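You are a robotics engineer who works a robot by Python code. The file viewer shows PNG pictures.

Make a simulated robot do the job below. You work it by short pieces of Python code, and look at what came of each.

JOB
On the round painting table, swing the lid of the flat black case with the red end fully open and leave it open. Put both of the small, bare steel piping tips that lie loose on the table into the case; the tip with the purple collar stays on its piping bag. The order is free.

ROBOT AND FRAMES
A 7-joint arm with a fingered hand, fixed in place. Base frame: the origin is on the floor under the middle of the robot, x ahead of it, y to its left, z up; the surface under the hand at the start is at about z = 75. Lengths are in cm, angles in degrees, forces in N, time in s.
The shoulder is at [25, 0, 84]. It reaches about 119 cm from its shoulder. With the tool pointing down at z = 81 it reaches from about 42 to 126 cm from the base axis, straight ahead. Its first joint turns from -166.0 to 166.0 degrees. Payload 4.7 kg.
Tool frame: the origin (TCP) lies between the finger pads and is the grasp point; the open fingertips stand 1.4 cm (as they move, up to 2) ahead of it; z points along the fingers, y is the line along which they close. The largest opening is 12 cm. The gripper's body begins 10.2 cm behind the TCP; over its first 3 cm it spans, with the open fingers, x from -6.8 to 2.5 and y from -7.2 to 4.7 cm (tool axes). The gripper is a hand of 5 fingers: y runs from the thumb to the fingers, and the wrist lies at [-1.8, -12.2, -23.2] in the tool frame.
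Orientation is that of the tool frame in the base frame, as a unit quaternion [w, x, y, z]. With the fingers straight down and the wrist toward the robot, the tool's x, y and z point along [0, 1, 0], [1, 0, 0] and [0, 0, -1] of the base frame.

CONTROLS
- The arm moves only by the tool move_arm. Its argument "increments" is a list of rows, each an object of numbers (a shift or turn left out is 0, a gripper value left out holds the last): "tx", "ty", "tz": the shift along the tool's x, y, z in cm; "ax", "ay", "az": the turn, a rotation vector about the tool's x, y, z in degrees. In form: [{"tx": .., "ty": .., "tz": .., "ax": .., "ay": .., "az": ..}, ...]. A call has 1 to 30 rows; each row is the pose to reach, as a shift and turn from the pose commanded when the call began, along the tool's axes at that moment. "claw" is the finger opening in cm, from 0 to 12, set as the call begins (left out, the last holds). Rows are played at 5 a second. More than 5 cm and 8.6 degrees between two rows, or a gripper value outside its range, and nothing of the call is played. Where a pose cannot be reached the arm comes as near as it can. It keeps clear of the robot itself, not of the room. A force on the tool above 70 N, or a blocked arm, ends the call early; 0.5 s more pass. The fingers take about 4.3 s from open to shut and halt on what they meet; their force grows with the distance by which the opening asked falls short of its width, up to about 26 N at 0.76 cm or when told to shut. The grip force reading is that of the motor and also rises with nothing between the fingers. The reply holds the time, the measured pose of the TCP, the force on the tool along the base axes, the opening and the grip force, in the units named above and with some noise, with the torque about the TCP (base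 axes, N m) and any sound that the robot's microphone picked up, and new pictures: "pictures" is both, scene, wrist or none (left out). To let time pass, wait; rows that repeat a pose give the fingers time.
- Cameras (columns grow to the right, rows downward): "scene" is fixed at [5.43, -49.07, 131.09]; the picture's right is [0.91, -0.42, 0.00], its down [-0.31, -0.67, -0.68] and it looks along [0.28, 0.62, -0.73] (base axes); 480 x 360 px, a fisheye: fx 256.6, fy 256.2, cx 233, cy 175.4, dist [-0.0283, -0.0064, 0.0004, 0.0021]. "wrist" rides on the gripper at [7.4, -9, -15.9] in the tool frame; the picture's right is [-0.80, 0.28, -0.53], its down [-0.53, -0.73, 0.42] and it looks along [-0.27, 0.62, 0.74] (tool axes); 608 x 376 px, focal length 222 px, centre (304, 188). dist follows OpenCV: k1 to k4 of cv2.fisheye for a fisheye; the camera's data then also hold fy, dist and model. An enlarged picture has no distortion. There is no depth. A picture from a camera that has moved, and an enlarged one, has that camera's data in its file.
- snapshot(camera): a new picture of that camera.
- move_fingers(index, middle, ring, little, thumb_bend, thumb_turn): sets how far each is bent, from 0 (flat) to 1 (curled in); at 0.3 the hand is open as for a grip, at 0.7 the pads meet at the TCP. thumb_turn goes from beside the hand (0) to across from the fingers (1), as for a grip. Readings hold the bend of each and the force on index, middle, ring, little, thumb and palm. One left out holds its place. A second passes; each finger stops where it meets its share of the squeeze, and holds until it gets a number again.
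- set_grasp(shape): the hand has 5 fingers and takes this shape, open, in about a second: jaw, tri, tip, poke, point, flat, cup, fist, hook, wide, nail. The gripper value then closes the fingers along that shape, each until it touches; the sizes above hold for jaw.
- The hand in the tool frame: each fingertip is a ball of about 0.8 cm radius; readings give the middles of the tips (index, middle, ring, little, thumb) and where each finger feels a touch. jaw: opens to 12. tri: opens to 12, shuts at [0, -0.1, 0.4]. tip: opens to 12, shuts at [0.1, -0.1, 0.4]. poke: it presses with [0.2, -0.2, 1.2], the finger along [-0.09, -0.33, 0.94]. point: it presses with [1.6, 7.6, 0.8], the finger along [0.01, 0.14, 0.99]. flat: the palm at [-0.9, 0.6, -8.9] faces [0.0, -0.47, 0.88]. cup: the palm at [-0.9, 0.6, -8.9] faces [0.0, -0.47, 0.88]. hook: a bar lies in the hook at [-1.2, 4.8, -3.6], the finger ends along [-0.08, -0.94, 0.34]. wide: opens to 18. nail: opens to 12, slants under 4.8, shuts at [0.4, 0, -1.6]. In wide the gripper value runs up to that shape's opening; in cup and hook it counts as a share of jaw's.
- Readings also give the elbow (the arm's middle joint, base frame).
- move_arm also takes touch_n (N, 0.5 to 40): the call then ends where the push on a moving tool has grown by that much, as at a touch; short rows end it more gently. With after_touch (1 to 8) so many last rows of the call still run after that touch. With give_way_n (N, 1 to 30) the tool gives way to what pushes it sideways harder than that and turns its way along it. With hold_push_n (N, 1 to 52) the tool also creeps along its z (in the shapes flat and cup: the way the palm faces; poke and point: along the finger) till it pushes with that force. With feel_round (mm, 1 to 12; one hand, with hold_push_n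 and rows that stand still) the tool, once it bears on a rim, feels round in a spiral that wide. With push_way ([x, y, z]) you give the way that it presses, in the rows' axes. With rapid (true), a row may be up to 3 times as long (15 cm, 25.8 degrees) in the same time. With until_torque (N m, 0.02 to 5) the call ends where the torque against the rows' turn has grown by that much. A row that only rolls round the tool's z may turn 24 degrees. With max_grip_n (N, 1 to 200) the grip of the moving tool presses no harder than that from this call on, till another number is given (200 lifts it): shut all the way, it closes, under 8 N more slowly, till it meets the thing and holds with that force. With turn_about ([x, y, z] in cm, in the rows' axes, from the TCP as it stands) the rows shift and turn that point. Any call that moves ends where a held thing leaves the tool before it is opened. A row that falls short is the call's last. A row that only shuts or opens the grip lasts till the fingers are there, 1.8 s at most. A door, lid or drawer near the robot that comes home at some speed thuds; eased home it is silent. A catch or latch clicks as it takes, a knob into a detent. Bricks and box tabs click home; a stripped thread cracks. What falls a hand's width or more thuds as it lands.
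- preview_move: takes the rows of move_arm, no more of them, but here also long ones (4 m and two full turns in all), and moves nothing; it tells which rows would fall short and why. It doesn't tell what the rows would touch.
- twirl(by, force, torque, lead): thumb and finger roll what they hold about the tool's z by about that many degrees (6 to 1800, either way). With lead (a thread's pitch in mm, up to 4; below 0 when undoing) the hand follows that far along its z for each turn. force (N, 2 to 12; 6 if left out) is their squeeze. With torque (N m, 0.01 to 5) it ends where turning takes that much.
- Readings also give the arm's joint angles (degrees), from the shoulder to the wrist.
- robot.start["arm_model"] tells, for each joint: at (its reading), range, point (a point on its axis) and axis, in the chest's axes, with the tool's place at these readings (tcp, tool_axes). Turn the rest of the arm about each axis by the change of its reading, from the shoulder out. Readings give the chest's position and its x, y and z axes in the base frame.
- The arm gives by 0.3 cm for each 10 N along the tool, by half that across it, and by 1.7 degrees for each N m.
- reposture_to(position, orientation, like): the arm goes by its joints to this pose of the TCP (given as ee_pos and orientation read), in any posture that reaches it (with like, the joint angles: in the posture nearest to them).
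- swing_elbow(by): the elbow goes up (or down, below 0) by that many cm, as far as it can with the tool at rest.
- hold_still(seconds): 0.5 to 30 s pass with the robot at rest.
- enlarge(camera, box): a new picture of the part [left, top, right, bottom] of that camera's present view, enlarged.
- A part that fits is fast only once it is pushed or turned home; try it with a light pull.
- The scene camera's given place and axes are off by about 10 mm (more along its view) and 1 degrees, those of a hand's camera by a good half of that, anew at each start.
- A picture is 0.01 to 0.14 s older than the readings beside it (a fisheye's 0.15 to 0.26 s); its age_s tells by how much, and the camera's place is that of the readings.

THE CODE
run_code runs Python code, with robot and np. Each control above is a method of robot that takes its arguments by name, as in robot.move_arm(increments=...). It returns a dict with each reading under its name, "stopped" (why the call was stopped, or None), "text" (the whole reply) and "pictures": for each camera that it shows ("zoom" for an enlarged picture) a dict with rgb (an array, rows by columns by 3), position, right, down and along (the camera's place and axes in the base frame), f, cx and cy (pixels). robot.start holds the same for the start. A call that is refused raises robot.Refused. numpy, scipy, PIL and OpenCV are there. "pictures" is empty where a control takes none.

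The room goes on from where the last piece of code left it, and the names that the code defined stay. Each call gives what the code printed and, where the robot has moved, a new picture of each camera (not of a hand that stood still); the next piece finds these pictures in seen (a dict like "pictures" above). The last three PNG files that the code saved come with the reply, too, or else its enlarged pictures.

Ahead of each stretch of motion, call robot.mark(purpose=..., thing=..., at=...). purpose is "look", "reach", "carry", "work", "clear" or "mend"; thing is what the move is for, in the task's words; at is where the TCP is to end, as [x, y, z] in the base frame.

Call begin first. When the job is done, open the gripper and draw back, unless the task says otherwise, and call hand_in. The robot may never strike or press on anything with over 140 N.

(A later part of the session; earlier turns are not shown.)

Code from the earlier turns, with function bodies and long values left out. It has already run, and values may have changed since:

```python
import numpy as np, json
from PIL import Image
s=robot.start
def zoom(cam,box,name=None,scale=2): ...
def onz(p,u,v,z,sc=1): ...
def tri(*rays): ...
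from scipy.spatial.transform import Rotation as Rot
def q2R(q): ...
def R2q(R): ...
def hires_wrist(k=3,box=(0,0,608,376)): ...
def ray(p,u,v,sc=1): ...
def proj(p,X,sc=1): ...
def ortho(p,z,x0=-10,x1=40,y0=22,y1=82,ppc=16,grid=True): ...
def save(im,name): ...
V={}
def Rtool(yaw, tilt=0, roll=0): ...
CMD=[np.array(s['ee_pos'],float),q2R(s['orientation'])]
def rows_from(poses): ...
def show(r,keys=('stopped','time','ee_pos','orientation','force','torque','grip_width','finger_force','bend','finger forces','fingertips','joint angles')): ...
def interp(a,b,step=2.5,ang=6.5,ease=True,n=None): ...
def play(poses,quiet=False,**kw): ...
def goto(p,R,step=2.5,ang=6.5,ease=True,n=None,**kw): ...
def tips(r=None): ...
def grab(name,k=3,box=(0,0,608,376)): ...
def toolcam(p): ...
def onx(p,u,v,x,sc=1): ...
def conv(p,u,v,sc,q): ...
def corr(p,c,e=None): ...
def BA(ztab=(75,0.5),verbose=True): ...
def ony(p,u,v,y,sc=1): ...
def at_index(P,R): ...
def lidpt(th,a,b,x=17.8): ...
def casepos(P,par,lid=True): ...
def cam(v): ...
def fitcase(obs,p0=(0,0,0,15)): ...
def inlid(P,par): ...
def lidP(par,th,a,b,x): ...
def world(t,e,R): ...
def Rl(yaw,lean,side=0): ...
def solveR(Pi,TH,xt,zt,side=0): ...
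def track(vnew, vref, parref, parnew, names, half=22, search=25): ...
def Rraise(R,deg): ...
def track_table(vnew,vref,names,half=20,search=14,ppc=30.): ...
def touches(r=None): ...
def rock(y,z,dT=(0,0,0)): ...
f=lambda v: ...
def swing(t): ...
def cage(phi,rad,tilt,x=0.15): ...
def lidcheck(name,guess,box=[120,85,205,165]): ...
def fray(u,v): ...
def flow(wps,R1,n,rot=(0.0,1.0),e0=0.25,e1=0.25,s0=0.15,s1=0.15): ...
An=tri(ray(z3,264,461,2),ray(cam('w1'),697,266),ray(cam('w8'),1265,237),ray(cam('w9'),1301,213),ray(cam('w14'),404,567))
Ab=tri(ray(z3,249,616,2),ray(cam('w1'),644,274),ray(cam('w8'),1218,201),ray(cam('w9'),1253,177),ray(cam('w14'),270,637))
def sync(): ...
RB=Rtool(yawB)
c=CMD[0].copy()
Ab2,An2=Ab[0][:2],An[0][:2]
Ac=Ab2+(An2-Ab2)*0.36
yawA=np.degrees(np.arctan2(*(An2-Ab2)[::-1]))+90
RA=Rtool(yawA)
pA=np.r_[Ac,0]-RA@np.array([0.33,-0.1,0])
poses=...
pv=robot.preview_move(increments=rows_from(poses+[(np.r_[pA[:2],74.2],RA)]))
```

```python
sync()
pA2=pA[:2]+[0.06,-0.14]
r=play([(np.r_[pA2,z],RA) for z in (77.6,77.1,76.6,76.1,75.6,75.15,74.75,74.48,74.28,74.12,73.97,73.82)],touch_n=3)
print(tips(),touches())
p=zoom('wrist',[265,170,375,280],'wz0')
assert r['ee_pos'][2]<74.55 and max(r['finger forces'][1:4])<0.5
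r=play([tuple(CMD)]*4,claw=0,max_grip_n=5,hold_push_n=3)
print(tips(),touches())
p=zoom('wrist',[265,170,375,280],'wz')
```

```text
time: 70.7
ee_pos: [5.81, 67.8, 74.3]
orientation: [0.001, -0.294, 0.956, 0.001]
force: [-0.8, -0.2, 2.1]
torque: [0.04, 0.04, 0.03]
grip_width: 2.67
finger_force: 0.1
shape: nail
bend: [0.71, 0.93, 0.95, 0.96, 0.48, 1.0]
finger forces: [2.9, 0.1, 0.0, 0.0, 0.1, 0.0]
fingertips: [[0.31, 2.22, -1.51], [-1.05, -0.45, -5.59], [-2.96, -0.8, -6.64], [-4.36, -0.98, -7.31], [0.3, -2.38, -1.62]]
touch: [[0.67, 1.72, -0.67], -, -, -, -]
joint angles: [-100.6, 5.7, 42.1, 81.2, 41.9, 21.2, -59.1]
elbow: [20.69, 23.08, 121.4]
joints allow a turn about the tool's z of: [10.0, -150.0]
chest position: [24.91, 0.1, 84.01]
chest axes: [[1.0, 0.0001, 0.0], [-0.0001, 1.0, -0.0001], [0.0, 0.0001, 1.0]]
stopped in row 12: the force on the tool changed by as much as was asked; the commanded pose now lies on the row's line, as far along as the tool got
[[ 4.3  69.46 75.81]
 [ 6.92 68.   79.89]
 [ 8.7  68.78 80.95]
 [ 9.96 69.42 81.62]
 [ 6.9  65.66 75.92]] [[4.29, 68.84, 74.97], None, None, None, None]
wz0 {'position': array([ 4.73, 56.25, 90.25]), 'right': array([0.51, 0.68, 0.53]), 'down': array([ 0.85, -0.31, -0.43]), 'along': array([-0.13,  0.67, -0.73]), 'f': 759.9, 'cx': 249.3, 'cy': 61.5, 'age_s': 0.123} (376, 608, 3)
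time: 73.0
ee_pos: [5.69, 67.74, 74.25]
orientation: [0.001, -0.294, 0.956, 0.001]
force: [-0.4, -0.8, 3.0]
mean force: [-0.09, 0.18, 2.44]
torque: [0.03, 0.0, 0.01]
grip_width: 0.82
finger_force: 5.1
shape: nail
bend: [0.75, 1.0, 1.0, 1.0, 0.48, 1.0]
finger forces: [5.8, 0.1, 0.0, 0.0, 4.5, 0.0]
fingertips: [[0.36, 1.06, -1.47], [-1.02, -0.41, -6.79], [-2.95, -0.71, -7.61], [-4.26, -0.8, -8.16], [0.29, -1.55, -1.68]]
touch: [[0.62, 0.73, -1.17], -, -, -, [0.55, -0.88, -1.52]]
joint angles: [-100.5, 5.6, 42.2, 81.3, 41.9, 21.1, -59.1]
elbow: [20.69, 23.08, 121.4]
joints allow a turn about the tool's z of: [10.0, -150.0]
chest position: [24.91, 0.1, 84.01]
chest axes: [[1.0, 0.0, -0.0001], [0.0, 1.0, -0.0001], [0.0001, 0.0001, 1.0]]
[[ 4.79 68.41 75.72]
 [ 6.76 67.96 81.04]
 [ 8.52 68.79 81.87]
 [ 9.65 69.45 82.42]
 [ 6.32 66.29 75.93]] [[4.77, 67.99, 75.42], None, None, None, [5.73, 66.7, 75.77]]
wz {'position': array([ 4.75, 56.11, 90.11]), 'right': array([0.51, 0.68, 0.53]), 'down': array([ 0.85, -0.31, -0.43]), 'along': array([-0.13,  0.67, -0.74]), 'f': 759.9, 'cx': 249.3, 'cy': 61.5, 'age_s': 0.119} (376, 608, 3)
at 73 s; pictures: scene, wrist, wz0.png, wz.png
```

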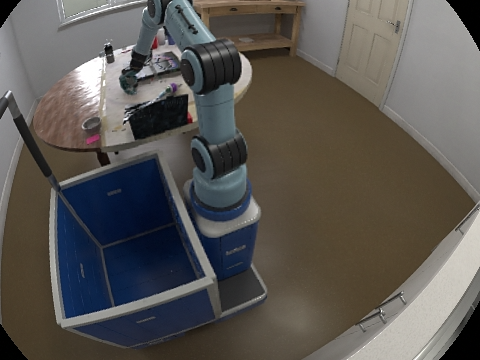

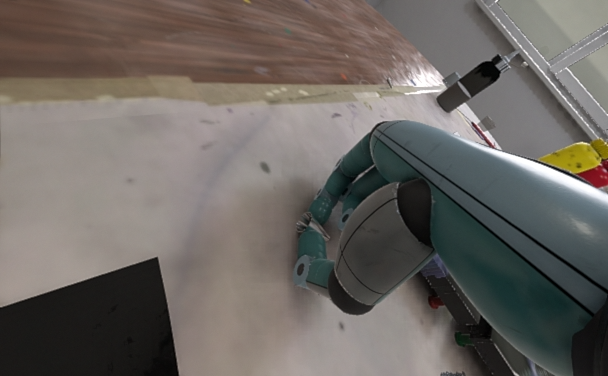

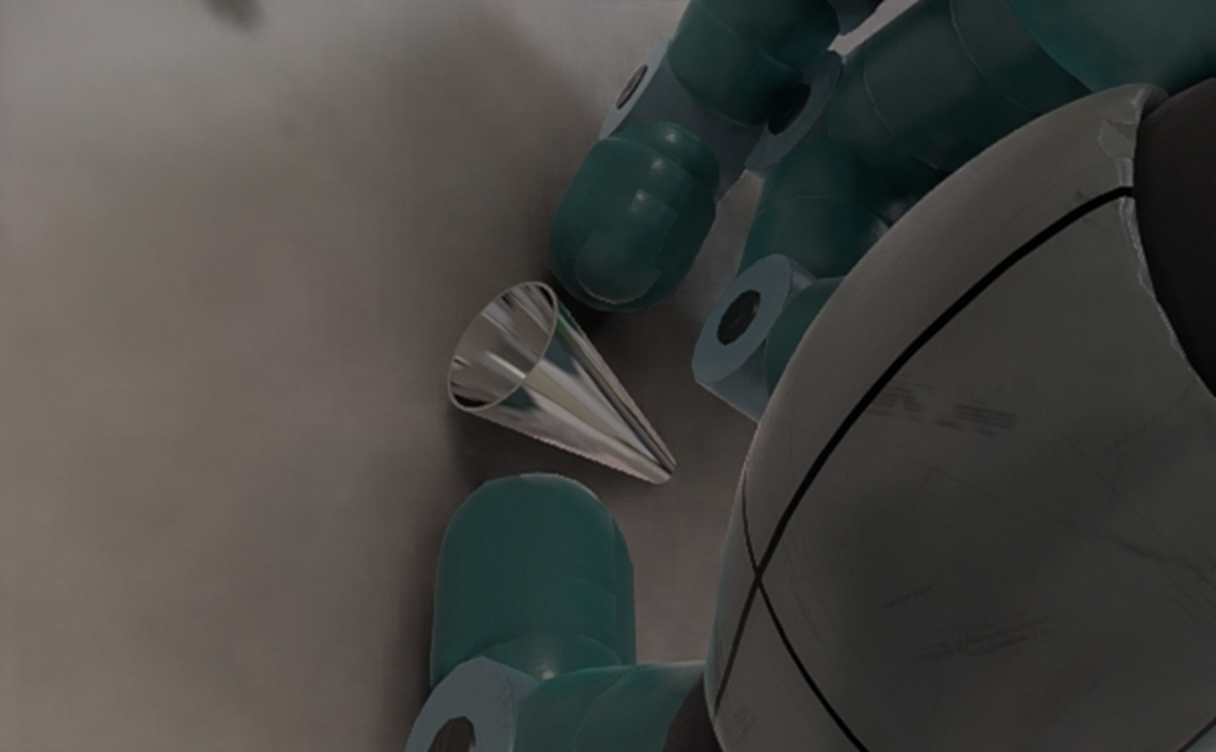

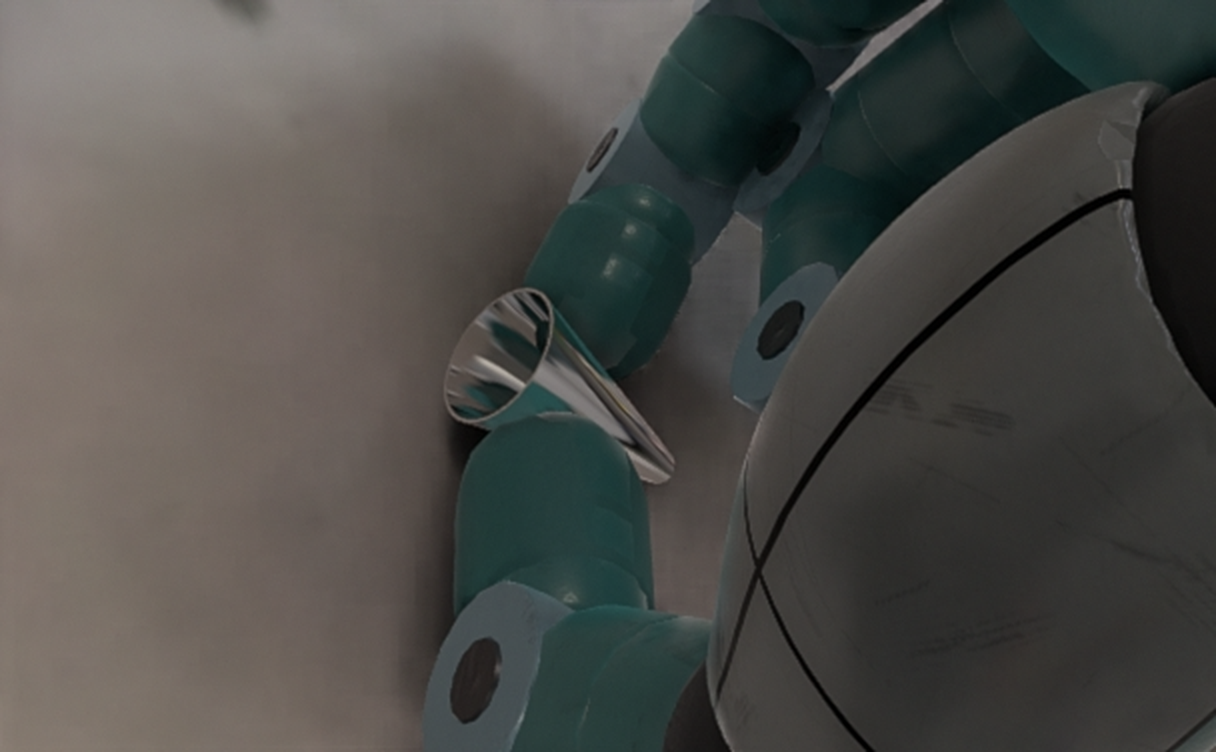

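```python
robot.mark(purpose='carry',thing='loose steel piping tip (second) into the case',at=[14.7,36.4,74.7])
c=CMD[0].copy()
lift=[(c+[0,0,0.8*i],RA) for i in(1,2,3,4)]
keep=[CMD[0].copy(),CMD[1].copy()]; CMD[0],CMD[1]=lift[-1]
rest=flow([[c[0]+0.2,c[1]-0.8,79.5],[7.2,62.5,81.8],[10.5,51,82.6],[13.7,40,81.8],[14.7,36.5,79.8]],RA,18,e0=0.25,e1=0.3,s0=0.35,s1=0.2)
CMD[0],CMD[1]=keep
pv=robot.preview_move(increments=rows_from(lift+rest+[(np.array([14.7,36.4,74.5]),RA)])); print(pv['text'])
assert 'every row' in pv['text']
r=play(lift+rest)
grab('w17'); a=V['w17']['rgb']; save(np.clip(255*(a/255.)**0.7,0,255).astype(np.uint8),'w17h')
p=zoom('scene',[110,50,220,150],'sz')
am=s['arm_model']
def fk(q):
    T=np.eye(4); pts=[]
    for i in range(7):
        a_=np.array(am['axis'][i]); p_=np.array(am['point'][i]); pts.append((T[:3,:3]@p_+T[:3,3]+[24.92,0.1,84.01],T[:3,:3]@a_))
        Q=Rot.from_rotvec(a_*np.radians(q[i]-am['at'][i])).as_matrix(); M=np.eye(4); M[:3,:3]=Q; M[:3,3]=p_-Q@p_; T=T@M
    return pts,T[:3,:3]@np.array(am['tcp'])+T[:3,3]+[24.92,0.1,84.01]
print(fk(r['joint angles']))
```

```text
max step 2.4799623818014367 max turn 0.0
every row is in reach
fingertips at the last pose, as now bent (base frame): [[13.8, 37.0, 75.9], [15.8, 36.6, 81.2], [17.6, 37.5, 82.0], [18.8, 38.1, 82.6], [15.4, 34.9, 76.1]]
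time: 77.9
ee_pos: [14.63, 36.56, 79.69]
orientation: [0.0, -0.293, 0.956, -0.001]
force: [0.4, 0.2, -1.1]
torque: [-0.06, -0.02, -0.03]
grip_width: 0.81
finger_force: 2.7
shape: nail
bend: [0.75, 0.97, 0.99, 1.0, 0.48, 1.0]
finger forces: [2.6, 0.1, 0.0, 0.0, 2.6, 0.1]
fingertips: [[0.38, 1.11, -1.45], [-0.99, -0.34, -6.44], [-2.98, -0.73, -7.3], [-4.4, -0.93, -7.95], [0.29, -1.55, -1.68]]
touch: [[0.5, 0.41, -1.5], -, -, -, [0.43, -0.91, -1.48]]
joint angles: [-94.2, -40.8, 46.7, 122.1, 43.8, 25.5, -65.5]
elbow: [25.87, -9.28, 126.39]
joints allow a turn about the tool's z of: [10.0, -150.0]
chest position: [24.92, 0.09, 84.01]
chest axes: [[1.0, 0.0, -0.0001], [0.0, 1.0, 0.0], [0.0001, 0.0, 1.0]]
sz {'position': array([  5.43, -49.07, 131.09]), 'right': array([ 0.91, -0.42,  0.  ]), 'down': array([-0.31, -0.67, -0.68]), 'along': array([ 0.28,  0.62, -0.73]), 'f': 900.6, 'cx': 525.8, 'cy': 553.1, 'age_s': 0.221} (480, 480, 3)
([(array([24.92,  0.09, 68.02]), array([ 0.,  0., -1.])), (array([24.92,  0.09, 84.02]), array([-1.  , -0.07, -0.  ])), (array([ 26.08, -15.8 , 102.47]), array([-1.  , -0.07, -0.  ])), (array([ 25.58,  -9.08, 126.29]), array([-1.  , -0.07, -0.  ])), (array([ 24.6 ,   4.4 , 121.13]), array([-0.06,  0.79, -0.62])), (array([ 22.9 ,  27.52, 103.03]), array([-0.75,  0.37,  0.55])), (array([20.55, 31.  , 97.43]), array([-0.34,  0.5 , -0.8 ]))], array([14.6 , 36.62, 79.77]))
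at 78 s; pictures: scene, wrist, w17h.png, sz.png
```

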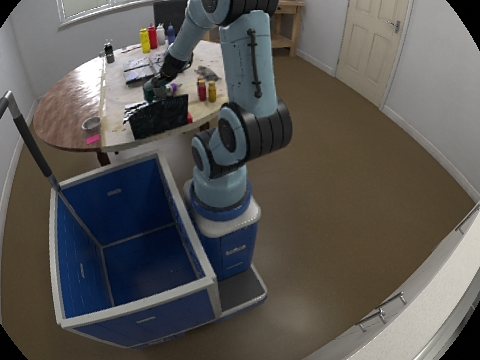

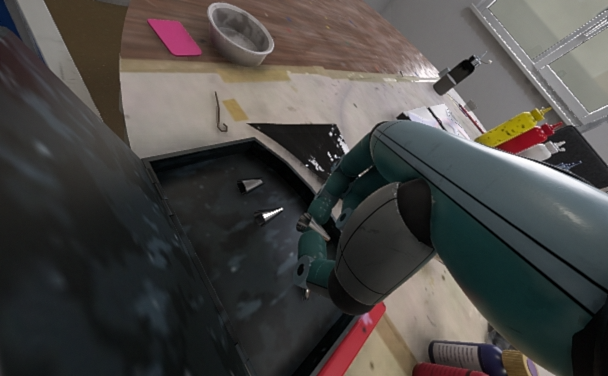

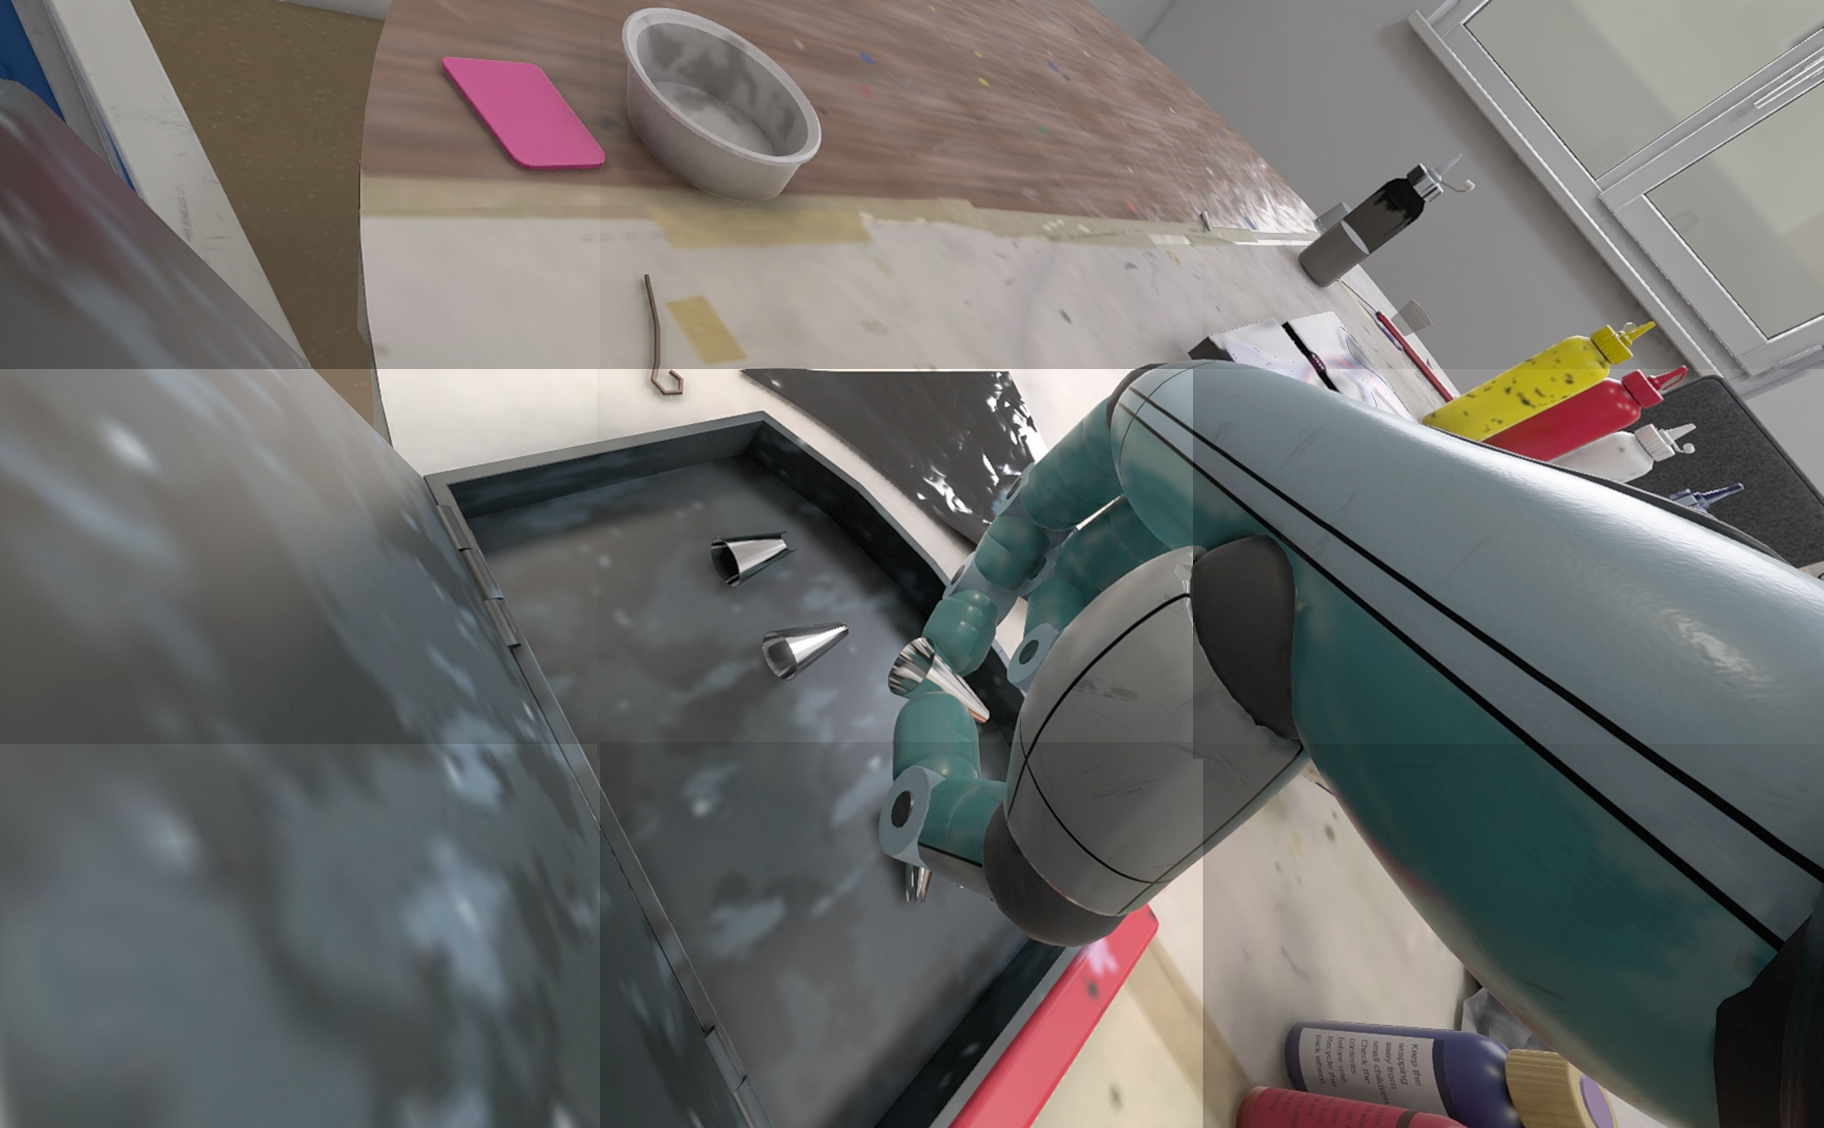

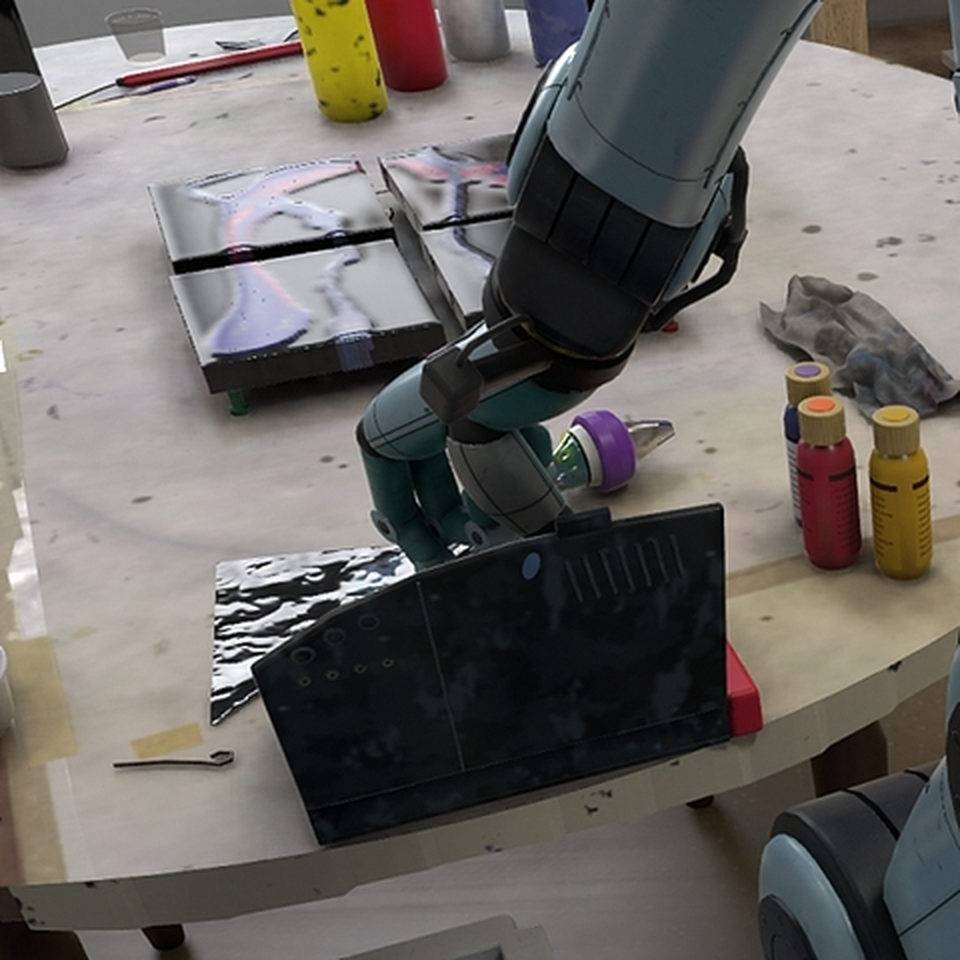

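```python
sync()
G=np.array([0.45,-0.25,-1.5]); G0=CMD[0]+CMD[1]@G; R0=CMD[1].copy(); RP=Rl(118,11); rv=Rot.from_matrix(R0.T@RP).as_rotvec()
Gt=np.array([14.5,35.3])
print('first tip nose',onz(cam('w17'),916,900,75.55))
zs_=[80.85,80.35,79.85,79.35,78.85,78.35,77.85,77.4,77.0,76.7,76.52,76.42]
poses=[]
for i,z in enumerate(zs_):
    u=min(1,(i+1)/6); u=3*u*u-2*u**3; R=R0@Rot.from_rotvec(rv*u).as_matrix(); g=np.r_[G0[:2]+(Gt-G0[:2])*u,z]; poses.append((g-R@G,R))
    cp=g+R@(np.array([7.4,-9,-15.9])-G); print(cp,cp-3.5*R@np.array([-0.27,0.62,0.74]))
r=play(poses,touch_n=1.8)
print(tips(),touches())
p=zoom('wrist',[200,140,400,310],'wz'); p=zoom('scene',[110,50,220,150],'sz')
```

```text
first tip nose [20.26 35.19 75.55]
[13.45 25.14 95.42] [13.86 22.85 98.05]
[13.23 25.53 95.3 ] [13.59 23.33 98.  ]
[12.96 26.07 95.25] [13.27 23.98 98.06]
[12.72 26.63 95.17] [12.96 24.67 98.07]
[12.54 27.08 94.97] [12.74 25.21 97.94]
[12.47 27.26 94.58] [12.66 25.44 97.57]
[12.47 27.26 94.08] [12.66 25.44 97.07]
[12.47 27.26 93.63] [12.66 25.44 96.62]
[12.47 27.26 93.23] [12.66 25.44 96.22]
[12.47 27.26 92.93] [12.66 25.44 95.92]
[12.47 27.26 92.75] [12.66 25.44 95.74]
[12.47 27.26 92.65] [12.66 25.44 95.64]
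time: 80.8
ee_pos: [14.9, 35.37, 74.92]
orientation: [-0.026, -0.239, 0.966, -0.093]
force: [-0.3, -0.6, -1.0]
torque: [0.01, -0.01, -0.01]
grip_width: 0.81
finger_force: 2.9
shape: nail
bend: [0.75, 0.97, 0.99, 1.0, 0.48, 1.0]
finger forces: [2.9, 0.0, 0.1, 0.1, 2.5, 0.1]
fingertips: [[0.38, 1.11, -1.45], [-0.99, -0.34, -6.44], [-2.98, -0.73, -7.3], [-4.4, -0.93, -7.95], [0.29, -1.55, -1.68]]
touch: [[0.53, 0.46, -1.39], -, -, -, [0.53, -0.88, -1.56]]
joint angles: [-95.1, -31.2, 44.2, 122.9, 36.9, 24.7, -52.2]
elbow: [25.46, -2.9, 127.7]
joints allow a turn about the tool's z of: [0.0, -150.0]
chest position: [24.92, 0.1, 84.01]
chest axes: [[1.0, 0.0, -0.0001], [0.0, 1.0, 0.0], [0.0001, 0.0, 1.0]]
[[14.05 36.44 76.19]
 [15.97 36.76 81.2 ]
 [17.92 37.5  81.92]
 [19.27 38.1  82.46]
 [15.38 34.21 76.86]] [[14.22, 35.79, 76.26], None, None, None, [14.85, 34.66, 76.65]]
wz {'position': array([12.69, 27.24, 92.76]), 'right': array([0.58, 0.71, 0.39]), 'down': array([ 0.81, -0.47, -0.35]), 'along': array([-0.06,  0.52, -0.85]), 'f': 491.7, 'cx': 312.8, 'cy': 106.2, 'age_s': 0.119} (376, 608, 3)
sz {'position': array([  5.43, -49.07, 131.09]), 'right': array([ 0.91, -0.42,  0.  ]), 'down': array([-0.31, -0.67, -0.68]), 'along': array([ 0.28,  0.62, -0.73]), 'f': 900.6, 'cx': 525.8, 'cy': 553.1, 'age_s': 0.249} (480, 480, 3)
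at 81 s; pictures: scene, wrist, wz.png, sz.png
```

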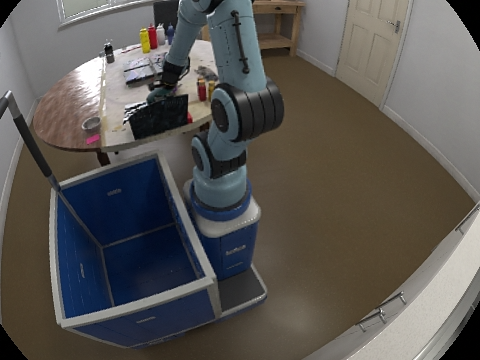

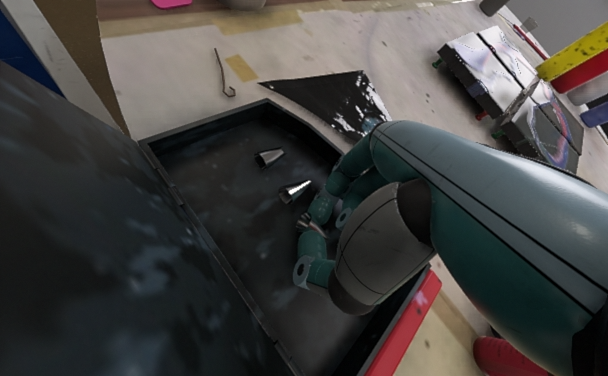

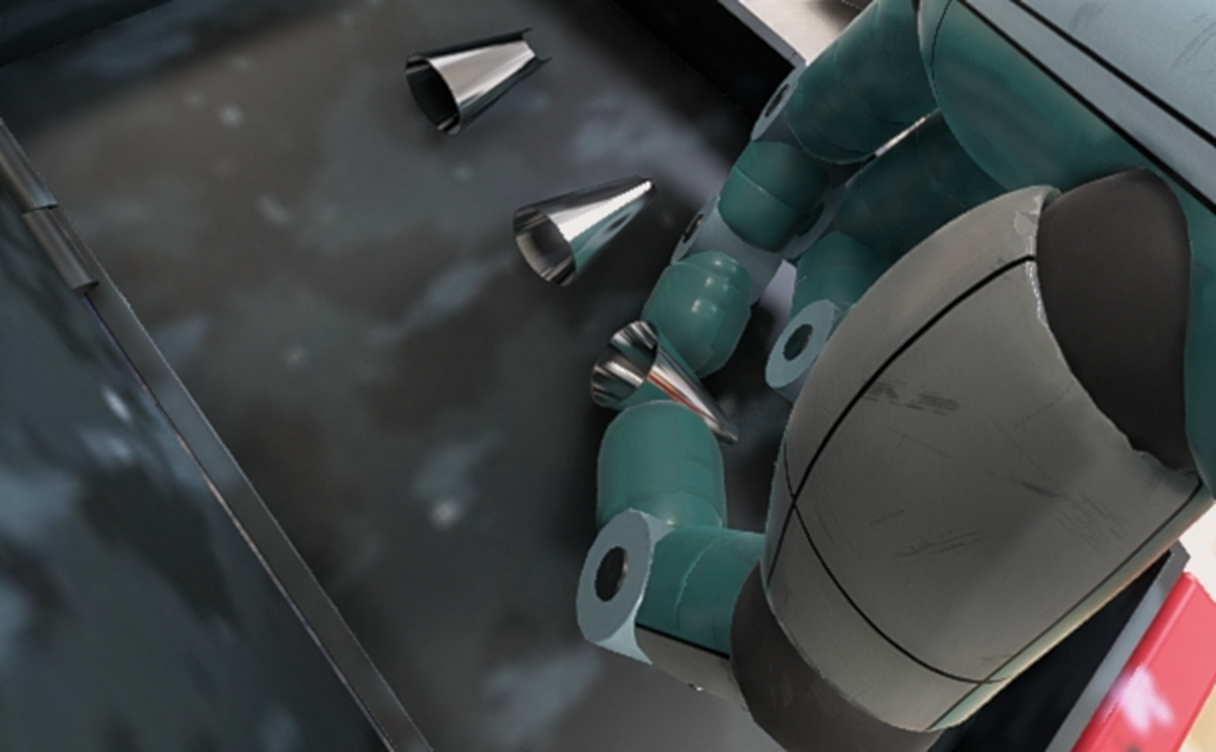

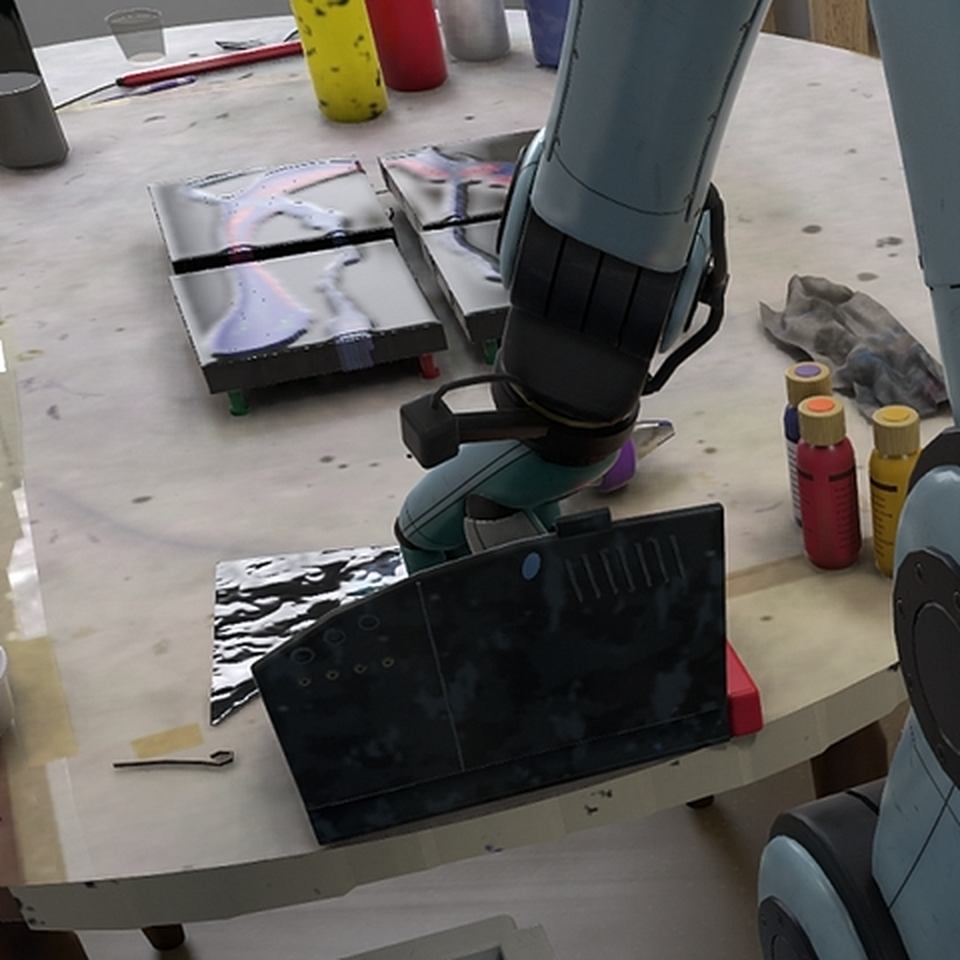

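```python
c=CMD[0].copy()
robot.mark(purpose='clear',thing='second piping tip in the case',at=[19,47,92])
r=play([(c+[0,0,z],RP) for z in(0.05,0.1,0.15,0.2,0.25,0.5,1.2,2.3,3.6,5.0)],claw=2.6)
assert r['stopped'] is None
r=play(flow([[15.2,36.5,83],[17,41.5,88],[19,47,92]],RP,11,e0=0.2,e1=0.35,s0=0.5),claw=8)
p=zoom('wrist',[120,140,360,360],'wz'); a=np.array(Image.open('wz.png')); save(np.clip(255*(a/255.)**0.75,0,255).astype(np.uint8),'wz')
lidcheck('s18',110,[120,70,205,150])
p=zoom('scene',[70,25,240,160],'sall')
```

```text
time: 84.3
ee_pos: [15.0, 35.35, 79.77]
orientation: [-0.025, -0.239, 0.966, -0.093]
force: [0.9, -0.3, -0.1]
torque: [-0.01, 0.03, -0.01]
grip_width: 2.64
finger_force: 0.0
shape: nail
bend: [0.71, 0.93, 0.95, 0.96, 0.48, 1.0]
finger forces: [0.0, 0.1, 0.0, 0.0, 0.1, 0.0]
fingertips: [[0.29, 2.24, -1.51], [-1.03, -0.49, -5.63], [-3.07, -0.85, -6.59], [-4.29, -1.01, -7.41], [0.33, -2.16, -1.71]]
joint angles: [-95.1, -31.5, 37.3, 123.4, 30.0, 30.2, -44.4]
elbow: [25.17, -5.79, 128.77]
joints allow a turn about the tool's z of: [0.0, -150.0]
chest position: [24.92, 0.1, 84.01]
chest axes: [[1.0, 0.0, -0.0001], [0.0, 1.0, -0.0001], [0.0001, 0.0001, 1.0]]
max step 2.093070765796994 max turn 0.0
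time: 86.9
ee_pos: [19.14, 46.77, 92.02]
orientation: [-0.026, -0.239, 0.966, -0.093]
force: [-0.3, -0.5, -0.2]
torque: [0.0, -0.04, 0.0]
grip_width: 8.06
finger_force: 0.1
shape: nail
bend: [0.43, 0.93, 0.95, 0.96, 0.43, 0.99]
finger forces: [0.0, 0.0, 0.1, 0.0, 0.1, 0.1]
fingertips: [[0.04, 4.79, 0.46], [-1.03, -0.49, -5.63], [-3.07, -0.85, -6.59], [-4.29, -1.01, -7.41], [-0.01, -5.0, 0.42]]
joint angles: [-87.8, -18.8, 28.2, 104.6, 24.3, 46.6, -42.1]
elbow: [24.84, 0.24, 130.32]
joints allow a turn about the tool's z of: [190.0, -150.0]
chest position: [24.92, 0.1, 84.01]
chest axes: [[1.0, 0.0, -0.0001], [0.0, 1.0, -0.0001], [0.0001, 0.0001, 1.0]]
wz {'position': array([ 17.04,  38.74, 109.83]), 'right': array([0.58, 0.71, 0.39]), 'down': array([ 0.81, -0.47, -0.34]), 'along': array([-0.06,  0.52, -0.85]), 'f': 379.9, 'cx': 413.4, 'cy': 82.0, 'age_s': 0.142} (376, 608, 3)
sz {'position': array([  5.43, -49.07, 131.09]), 'right': array([ 0.91, -0.42,  0.  ]), 'down': array([-0.31, -0.67, -0.68]), 'along': array([ 0.28,  0.62, -0.73]), 'f': 1199.2, 'cx': 611.5, 'cy': 585.6, 'age_s': 0.239} (480, 480, 3)
sall {'position': array([  5.43, -49.07, 131.09]), 'right': array([ 0.91, -0.42,  0.  ]), 'down': array([-0.31, -0.67, -0.68]), 'along': array([ 0.28,  0.62, -0.73]), 'f': 514.6, 'cx': 463.7, 'cy': 469.8, 'age_s': 0.239} (480, 480, 3)
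at 87 s; pictures: scene, wrist, wz.png, sz.png, sall.png
```

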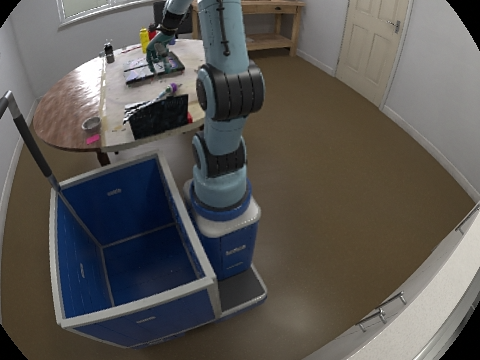

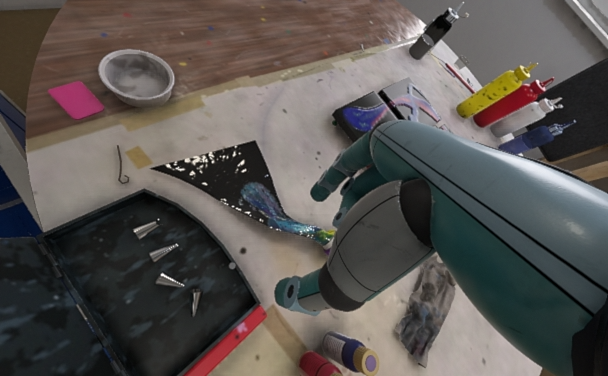

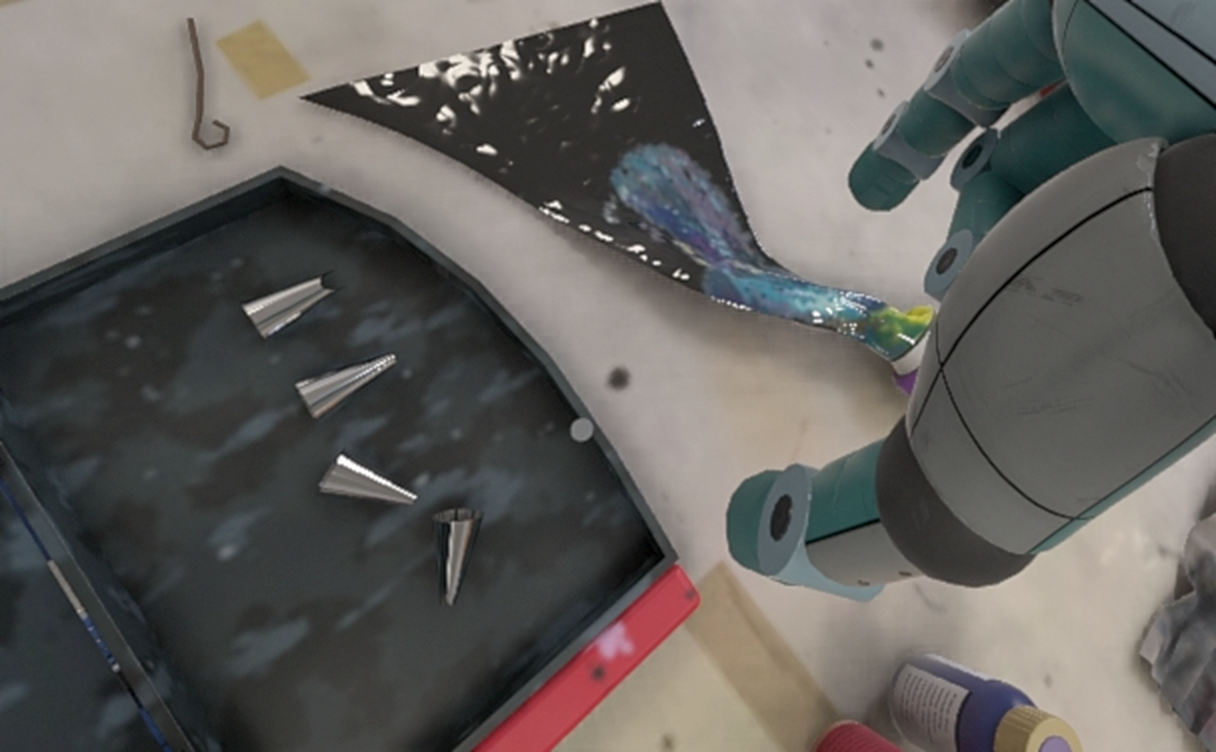

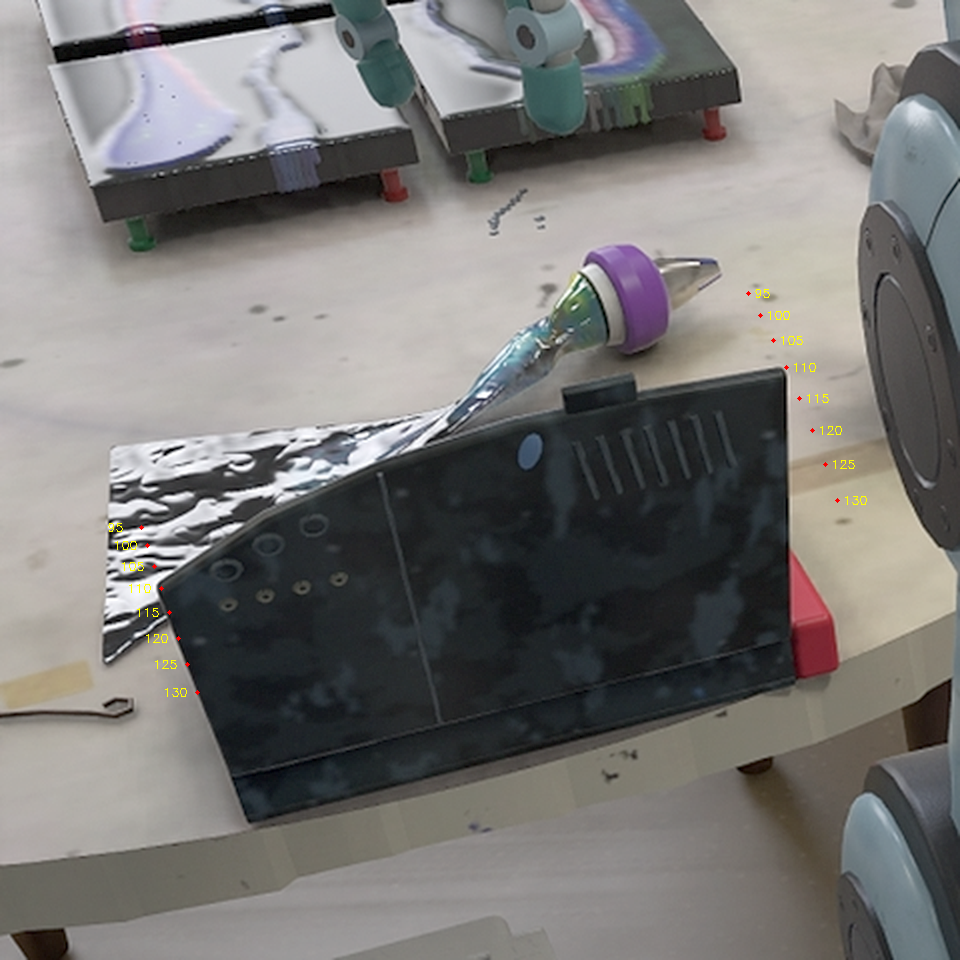

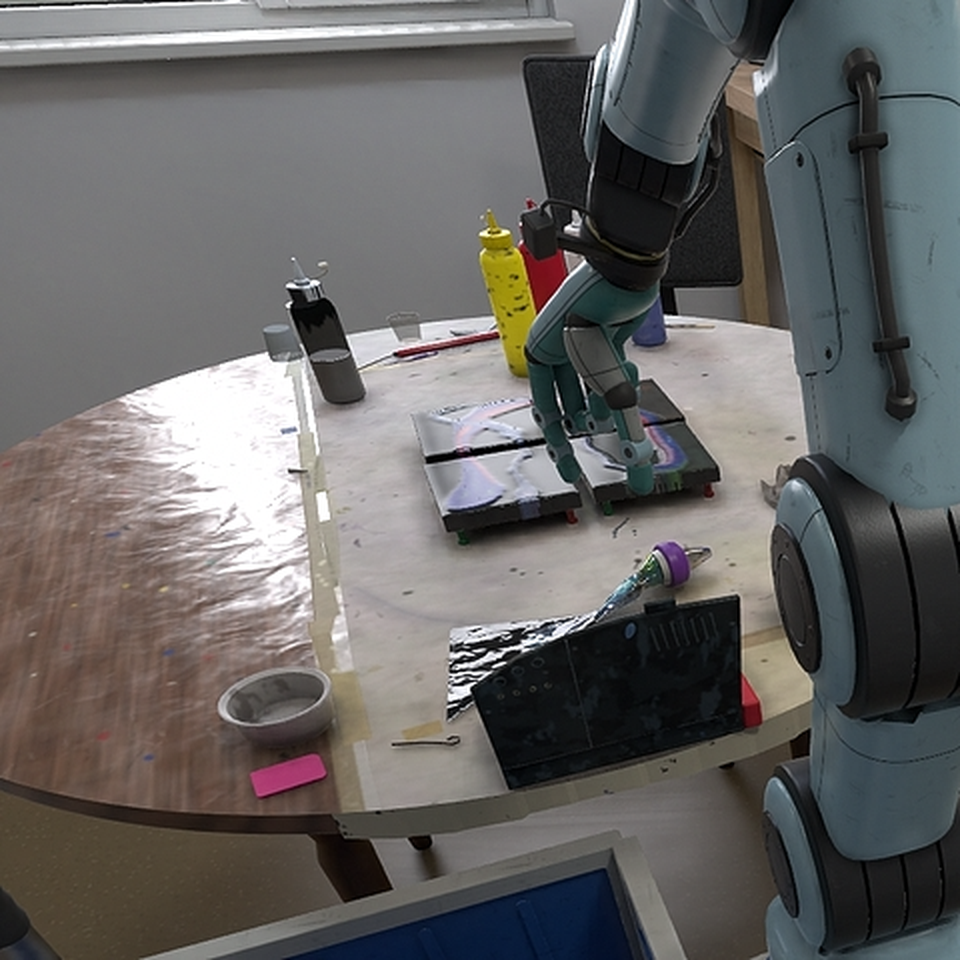

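Request:
hand_in()

```text
Handed in.
```

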